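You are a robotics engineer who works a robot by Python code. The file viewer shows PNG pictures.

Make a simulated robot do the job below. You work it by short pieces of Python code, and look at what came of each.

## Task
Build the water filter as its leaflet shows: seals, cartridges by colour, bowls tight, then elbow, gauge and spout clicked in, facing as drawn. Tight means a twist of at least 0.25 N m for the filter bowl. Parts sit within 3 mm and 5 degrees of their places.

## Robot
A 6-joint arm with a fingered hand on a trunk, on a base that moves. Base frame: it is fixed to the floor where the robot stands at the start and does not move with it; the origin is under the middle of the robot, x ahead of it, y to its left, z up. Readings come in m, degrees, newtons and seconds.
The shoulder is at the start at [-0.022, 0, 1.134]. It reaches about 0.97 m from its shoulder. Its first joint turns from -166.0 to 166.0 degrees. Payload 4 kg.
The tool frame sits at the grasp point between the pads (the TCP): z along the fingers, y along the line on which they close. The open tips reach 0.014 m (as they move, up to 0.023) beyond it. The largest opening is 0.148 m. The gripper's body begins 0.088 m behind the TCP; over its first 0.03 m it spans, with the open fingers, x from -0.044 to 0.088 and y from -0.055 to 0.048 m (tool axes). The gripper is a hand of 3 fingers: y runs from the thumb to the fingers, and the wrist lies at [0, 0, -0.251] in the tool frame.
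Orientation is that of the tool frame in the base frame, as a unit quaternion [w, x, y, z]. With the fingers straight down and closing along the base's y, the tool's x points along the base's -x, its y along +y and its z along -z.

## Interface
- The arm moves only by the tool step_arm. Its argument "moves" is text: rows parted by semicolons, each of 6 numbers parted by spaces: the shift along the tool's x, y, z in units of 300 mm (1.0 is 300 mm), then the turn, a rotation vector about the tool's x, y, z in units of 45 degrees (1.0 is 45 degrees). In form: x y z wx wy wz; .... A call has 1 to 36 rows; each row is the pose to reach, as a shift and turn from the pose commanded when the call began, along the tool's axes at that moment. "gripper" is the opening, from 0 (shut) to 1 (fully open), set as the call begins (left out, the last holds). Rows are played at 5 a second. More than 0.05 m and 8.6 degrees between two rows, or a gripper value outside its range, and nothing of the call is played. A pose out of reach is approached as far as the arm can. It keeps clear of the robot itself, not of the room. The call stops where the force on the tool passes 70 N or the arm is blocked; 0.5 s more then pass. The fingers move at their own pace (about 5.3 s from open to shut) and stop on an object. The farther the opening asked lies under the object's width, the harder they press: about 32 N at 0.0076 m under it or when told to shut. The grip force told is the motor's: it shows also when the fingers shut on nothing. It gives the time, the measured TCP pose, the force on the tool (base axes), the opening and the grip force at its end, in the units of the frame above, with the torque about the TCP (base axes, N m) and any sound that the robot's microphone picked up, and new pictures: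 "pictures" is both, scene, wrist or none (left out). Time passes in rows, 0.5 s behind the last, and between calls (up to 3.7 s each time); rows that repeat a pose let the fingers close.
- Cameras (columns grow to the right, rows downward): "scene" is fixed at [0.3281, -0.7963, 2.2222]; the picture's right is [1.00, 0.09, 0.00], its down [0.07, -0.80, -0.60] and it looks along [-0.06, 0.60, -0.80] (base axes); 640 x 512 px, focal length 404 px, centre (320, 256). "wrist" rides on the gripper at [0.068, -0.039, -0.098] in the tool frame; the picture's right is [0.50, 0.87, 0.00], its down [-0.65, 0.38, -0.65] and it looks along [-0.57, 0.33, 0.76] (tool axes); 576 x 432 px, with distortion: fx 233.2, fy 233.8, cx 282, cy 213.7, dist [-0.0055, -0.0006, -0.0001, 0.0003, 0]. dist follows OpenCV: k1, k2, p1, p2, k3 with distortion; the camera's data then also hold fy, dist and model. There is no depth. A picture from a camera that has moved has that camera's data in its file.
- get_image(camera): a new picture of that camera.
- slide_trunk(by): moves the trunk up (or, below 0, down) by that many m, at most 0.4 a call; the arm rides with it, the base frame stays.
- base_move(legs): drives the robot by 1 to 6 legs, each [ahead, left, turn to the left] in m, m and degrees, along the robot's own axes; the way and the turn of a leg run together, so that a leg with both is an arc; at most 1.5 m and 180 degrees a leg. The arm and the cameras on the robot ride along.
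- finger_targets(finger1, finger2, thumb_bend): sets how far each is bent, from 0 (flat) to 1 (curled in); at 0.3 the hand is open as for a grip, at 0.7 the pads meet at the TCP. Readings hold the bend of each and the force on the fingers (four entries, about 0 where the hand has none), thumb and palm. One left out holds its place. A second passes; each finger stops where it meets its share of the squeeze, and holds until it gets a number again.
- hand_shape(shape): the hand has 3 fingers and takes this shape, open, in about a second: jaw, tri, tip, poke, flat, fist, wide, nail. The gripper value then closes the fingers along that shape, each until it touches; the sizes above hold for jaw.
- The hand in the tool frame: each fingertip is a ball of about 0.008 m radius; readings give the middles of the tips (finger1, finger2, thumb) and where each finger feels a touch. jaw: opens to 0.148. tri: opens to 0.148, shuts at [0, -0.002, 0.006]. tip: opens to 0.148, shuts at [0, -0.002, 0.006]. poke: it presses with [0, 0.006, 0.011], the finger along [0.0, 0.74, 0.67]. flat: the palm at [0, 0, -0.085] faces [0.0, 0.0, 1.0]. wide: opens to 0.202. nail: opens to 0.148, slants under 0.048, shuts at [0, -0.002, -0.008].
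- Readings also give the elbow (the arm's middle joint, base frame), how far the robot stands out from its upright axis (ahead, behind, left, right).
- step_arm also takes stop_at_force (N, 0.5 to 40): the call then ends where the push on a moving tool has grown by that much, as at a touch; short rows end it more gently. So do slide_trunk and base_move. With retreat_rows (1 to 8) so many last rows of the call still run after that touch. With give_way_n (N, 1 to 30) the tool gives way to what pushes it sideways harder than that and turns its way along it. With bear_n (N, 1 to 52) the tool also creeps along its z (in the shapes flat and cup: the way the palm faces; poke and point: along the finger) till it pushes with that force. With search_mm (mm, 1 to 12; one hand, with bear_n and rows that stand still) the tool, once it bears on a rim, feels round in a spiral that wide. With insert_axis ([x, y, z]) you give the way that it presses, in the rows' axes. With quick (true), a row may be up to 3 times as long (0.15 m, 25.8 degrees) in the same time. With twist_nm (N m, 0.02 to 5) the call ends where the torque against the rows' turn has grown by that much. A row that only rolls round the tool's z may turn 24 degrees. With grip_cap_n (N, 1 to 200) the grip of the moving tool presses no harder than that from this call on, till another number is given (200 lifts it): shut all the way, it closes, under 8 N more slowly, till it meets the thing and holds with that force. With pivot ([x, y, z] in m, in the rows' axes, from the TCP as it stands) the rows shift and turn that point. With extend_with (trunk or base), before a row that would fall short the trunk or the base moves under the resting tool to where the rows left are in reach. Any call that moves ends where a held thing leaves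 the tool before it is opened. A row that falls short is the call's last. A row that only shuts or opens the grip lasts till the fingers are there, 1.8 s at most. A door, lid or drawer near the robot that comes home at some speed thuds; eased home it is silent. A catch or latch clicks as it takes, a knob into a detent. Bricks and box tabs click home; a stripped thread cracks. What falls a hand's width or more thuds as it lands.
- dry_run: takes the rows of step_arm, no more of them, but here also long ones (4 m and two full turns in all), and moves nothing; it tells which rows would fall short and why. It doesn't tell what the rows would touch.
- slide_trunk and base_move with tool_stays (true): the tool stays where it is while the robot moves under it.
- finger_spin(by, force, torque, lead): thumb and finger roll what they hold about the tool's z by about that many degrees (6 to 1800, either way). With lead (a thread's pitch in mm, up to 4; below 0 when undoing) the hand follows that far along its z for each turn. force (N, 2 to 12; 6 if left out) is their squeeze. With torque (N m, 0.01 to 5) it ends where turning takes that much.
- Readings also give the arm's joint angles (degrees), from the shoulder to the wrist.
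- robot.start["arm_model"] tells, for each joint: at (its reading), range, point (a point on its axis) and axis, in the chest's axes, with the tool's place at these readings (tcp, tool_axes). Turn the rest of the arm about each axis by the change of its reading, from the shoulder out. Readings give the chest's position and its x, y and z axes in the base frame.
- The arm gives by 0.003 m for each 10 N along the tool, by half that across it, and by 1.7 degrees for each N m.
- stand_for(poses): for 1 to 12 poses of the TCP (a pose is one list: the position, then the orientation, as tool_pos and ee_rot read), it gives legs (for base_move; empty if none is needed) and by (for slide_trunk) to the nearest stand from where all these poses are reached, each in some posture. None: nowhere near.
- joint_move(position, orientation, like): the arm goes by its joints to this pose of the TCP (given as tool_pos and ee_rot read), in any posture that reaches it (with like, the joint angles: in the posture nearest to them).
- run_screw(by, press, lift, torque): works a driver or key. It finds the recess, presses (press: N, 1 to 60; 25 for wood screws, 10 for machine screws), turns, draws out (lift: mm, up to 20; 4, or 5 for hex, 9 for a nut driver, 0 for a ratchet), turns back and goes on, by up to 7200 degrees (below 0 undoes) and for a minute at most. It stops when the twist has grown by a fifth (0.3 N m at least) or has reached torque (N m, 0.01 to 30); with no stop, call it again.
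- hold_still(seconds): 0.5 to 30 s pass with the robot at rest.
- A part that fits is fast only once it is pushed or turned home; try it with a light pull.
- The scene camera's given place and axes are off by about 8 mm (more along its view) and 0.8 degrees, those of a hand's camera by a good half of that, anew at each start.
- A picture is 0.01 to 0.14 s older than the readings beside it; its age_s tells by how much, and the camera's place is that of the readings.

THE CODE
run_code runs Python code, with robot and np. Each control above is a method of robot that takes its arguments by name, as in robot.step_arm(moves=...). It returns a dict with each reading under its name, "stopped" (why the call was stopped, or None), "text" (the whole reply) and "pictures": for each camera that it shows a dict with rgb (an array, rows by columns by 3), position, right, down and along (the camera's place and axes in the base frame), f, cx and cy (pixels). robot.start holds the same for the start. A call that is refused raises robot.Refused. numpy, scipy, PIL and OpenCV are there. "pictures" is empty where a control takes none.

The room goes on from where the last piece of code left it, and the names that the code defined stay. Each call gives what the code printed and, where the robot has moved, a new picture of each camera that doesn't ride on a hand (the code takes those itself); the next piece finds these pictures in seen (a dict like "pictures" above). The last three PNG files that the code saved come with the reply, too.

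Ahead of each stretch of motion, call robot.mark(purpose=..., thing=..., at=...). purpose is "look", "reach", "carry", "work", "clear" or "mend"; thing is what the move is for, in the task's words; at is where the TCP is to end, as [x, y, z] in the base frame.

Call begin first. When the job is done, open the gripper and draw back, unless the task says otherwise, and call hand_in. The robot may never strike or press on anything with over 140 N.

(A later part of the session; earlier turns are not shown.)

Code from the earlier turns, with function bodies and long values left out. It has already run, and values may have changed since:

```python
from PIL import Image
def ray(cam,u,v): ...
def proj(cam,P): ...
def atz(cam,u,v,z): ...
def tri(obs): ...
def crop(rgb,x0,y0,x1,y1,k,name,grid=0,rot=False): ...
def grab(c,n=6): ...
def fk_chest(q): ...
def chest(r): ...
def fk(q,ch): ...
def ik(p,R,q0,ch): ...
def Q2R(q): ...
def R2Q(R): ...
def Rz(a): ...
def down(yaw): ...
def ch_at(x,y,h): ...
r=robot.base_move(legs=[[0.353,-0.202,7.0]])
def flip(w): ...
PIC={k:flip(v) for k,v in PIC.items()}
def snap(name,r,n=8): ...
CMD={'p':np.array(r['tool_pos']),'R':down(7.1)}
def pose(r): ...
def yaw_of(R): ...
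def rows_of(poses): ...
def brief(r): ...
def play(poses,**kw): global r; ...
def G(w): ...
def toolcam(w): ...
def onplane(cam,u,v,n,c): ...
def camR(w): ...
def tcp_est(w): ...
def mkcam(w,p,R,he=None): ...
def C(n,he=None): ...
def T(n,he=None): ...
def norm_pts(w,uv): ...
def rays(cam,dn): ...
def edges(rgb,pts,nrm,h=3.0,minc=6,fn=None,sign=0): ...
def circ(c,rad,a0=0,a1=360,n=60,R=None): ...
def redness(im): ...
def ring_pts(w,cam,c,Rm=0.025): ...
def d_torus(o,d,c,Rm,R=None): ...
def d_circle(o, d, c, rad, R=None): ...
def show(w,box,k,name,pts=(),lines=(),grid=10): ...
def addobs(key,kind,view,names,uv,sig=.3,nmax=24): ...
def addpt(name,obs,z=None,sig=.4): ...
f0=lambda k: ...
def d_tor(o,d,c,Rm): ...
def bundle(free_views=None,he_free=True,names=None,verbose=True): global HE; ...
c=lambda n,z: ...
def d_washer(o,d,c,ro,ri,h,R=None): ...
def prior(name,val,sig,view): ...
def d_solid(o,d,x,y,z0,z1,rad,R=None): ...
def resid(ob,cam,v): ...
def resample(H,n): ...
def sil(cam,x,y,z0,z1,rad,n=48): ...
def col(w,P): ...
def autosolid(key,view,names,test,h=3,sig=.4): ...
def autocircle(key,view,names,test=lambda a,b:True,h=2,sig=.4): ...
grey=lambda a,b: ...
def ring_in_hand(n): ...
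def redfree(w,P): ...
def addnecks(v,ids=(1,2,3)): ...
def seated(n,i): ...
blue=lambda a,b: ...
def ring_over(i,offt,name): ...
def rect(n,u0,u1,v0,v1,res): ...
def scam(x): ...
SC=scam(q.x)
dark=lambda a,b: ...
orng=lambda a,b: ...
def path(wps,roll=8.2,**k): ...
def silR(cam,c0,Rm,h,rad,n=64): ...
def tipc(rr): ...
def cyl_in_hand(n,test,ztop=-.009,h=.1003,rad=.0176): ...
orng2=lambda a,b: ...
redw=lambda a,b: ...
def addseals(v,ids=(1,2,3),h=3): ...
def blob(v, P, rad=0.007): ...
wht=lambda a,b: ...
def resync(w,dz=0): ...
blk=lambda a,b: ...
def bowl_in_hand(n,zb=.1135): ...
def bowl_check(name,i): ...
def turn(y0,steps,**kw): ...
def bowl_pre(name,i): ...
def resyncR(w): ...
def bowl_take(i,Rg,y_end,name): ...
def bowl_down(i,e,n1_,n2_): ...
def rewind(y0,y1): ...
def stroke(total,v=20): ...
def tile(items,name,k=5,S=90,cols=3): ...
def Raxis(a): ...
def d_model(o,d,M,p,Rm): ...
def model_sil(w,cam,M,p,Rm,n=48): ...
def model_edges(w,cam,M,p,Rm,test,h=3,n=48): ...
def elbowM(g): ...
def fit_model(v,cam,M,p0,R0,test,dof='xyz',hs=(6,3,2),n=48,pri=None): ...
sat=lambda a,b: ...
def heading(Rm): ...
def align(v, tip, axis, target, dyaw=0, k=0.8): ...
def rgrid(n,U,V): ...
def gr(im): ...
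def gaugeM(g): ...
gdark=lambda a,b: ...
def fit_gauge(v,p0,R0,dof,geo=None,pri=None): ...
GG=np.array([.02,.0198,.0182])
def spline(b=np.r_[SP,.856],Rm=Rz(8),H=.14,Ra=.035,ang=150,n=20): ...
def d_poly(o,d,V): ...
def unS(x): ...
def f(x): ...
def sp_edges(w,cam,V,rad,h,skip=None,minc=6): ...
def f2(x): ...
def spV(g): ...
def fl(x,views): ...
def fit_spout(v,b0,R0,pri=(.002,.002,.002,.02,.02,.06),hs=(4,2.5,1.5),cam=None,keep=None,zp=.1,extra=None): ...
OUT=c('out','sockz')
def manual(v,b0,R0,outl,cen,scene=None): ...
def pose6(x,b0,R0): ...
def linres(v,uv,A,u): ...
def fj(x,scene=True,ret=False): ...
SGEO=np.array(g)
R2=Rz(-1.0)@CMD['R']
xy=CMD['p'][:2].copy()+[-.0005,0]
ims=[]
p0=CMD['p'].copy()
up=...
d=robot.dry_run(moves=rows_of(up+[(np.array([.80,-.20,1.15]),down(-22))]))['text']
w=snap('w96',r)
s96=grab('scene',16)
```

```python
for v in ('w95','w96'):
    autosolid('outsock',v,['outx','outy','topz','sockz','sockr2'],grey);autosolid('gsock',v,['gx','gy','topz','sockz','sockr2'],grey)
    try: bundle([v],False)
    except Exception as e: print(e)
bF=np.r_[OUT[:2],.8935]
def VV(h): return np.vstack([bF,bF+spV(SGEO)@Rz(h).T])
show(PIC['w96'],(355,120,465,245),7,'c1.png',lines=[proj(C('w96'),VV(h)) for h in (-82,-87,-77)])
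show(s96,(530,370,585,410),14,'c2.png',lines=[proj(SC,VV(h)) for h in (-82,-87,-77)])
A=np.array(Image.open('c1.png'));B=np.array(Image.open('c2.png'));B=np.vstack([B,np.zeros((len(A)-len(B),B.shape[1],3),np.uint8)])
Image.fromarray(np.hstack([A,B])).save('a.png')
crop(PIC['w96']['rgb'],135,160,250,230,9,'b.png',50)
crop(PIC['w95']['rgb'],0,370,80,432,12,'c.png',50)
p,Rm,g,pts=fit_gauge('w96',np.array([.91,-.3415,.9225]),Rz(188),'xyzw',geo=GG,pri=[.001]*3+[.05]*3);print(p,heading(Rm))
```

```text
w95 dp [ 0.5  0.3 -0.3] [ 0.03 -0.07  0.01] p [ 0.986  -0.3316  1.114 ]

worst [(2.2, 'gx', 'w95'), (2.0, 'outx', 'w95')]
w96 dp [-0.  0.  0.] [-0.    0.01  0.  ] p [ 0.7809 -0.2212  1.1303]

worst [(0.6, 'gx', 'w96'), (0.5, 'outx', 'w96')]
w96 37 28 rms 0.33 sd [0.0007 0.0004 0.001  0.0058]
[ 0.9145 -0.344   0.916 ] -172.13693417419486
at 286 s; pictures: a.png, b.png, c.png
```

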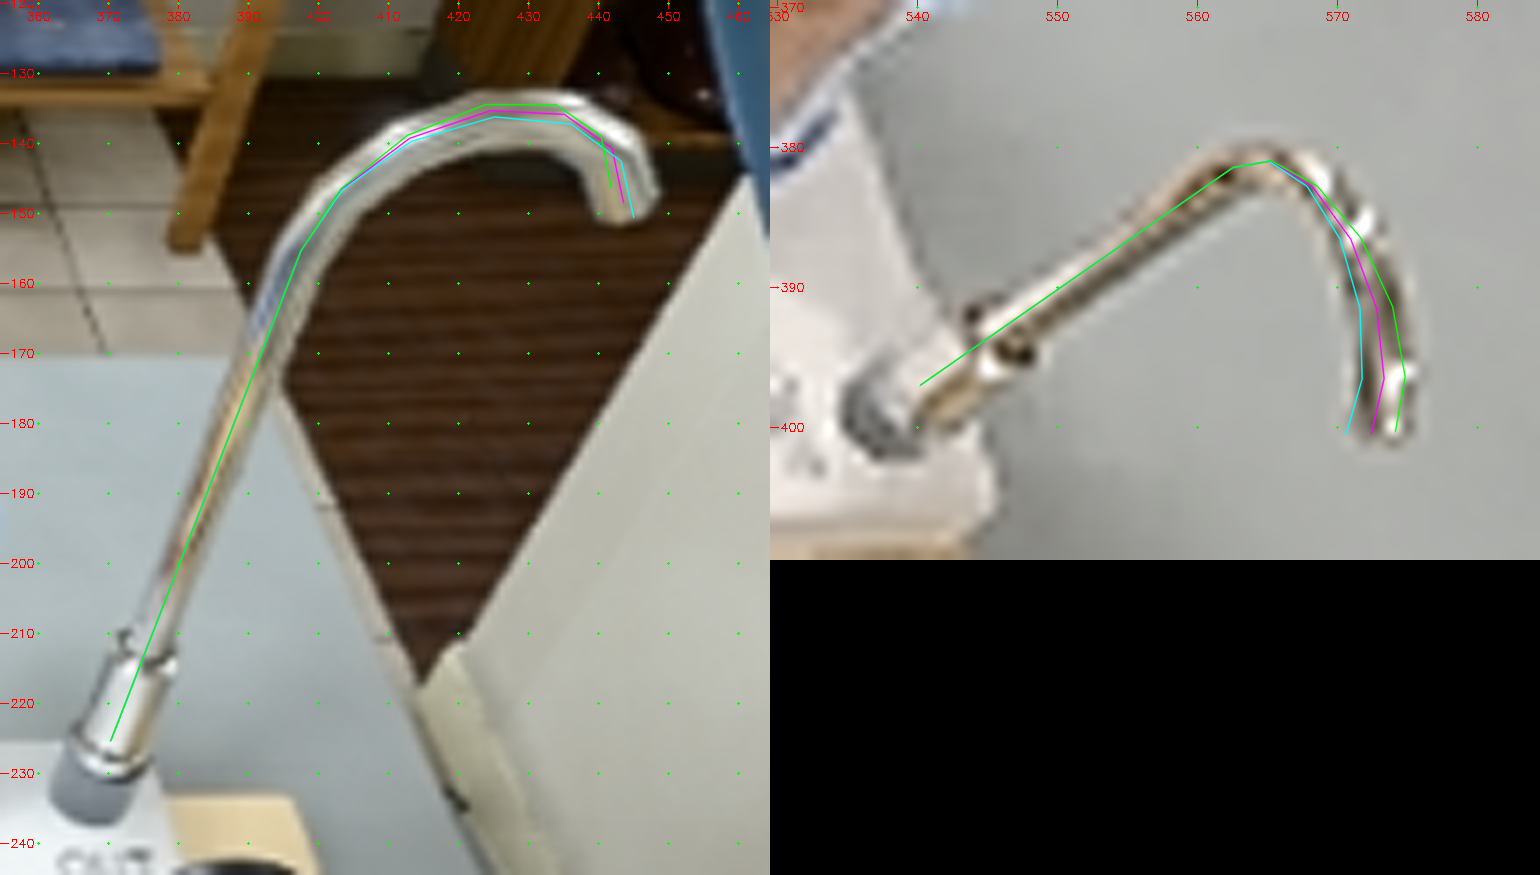

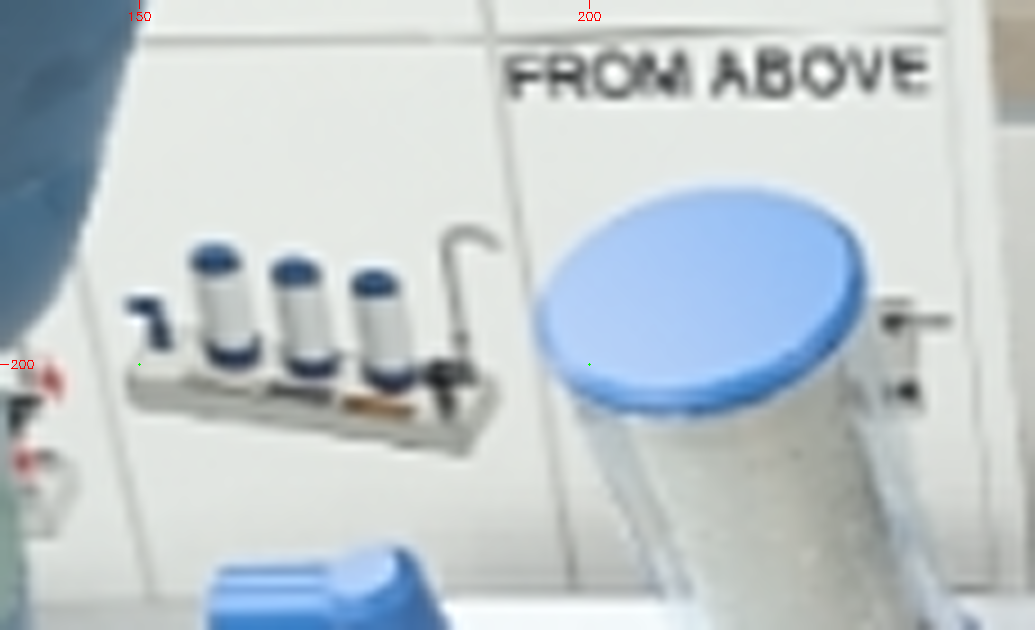

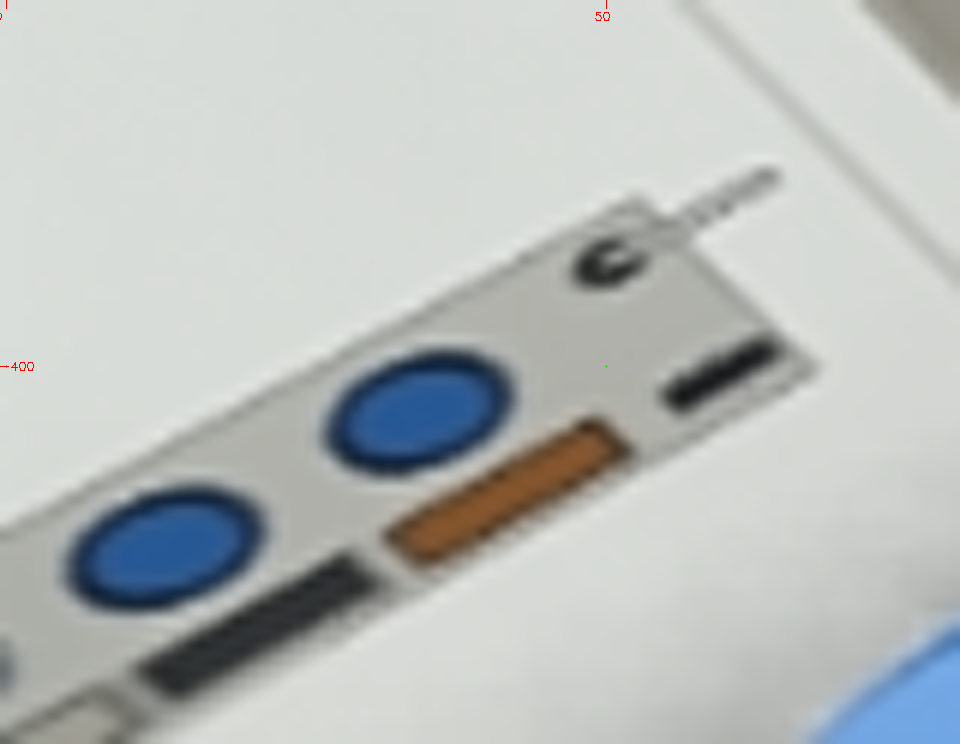

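Request:
hand_in()

```text
Handed in.
```

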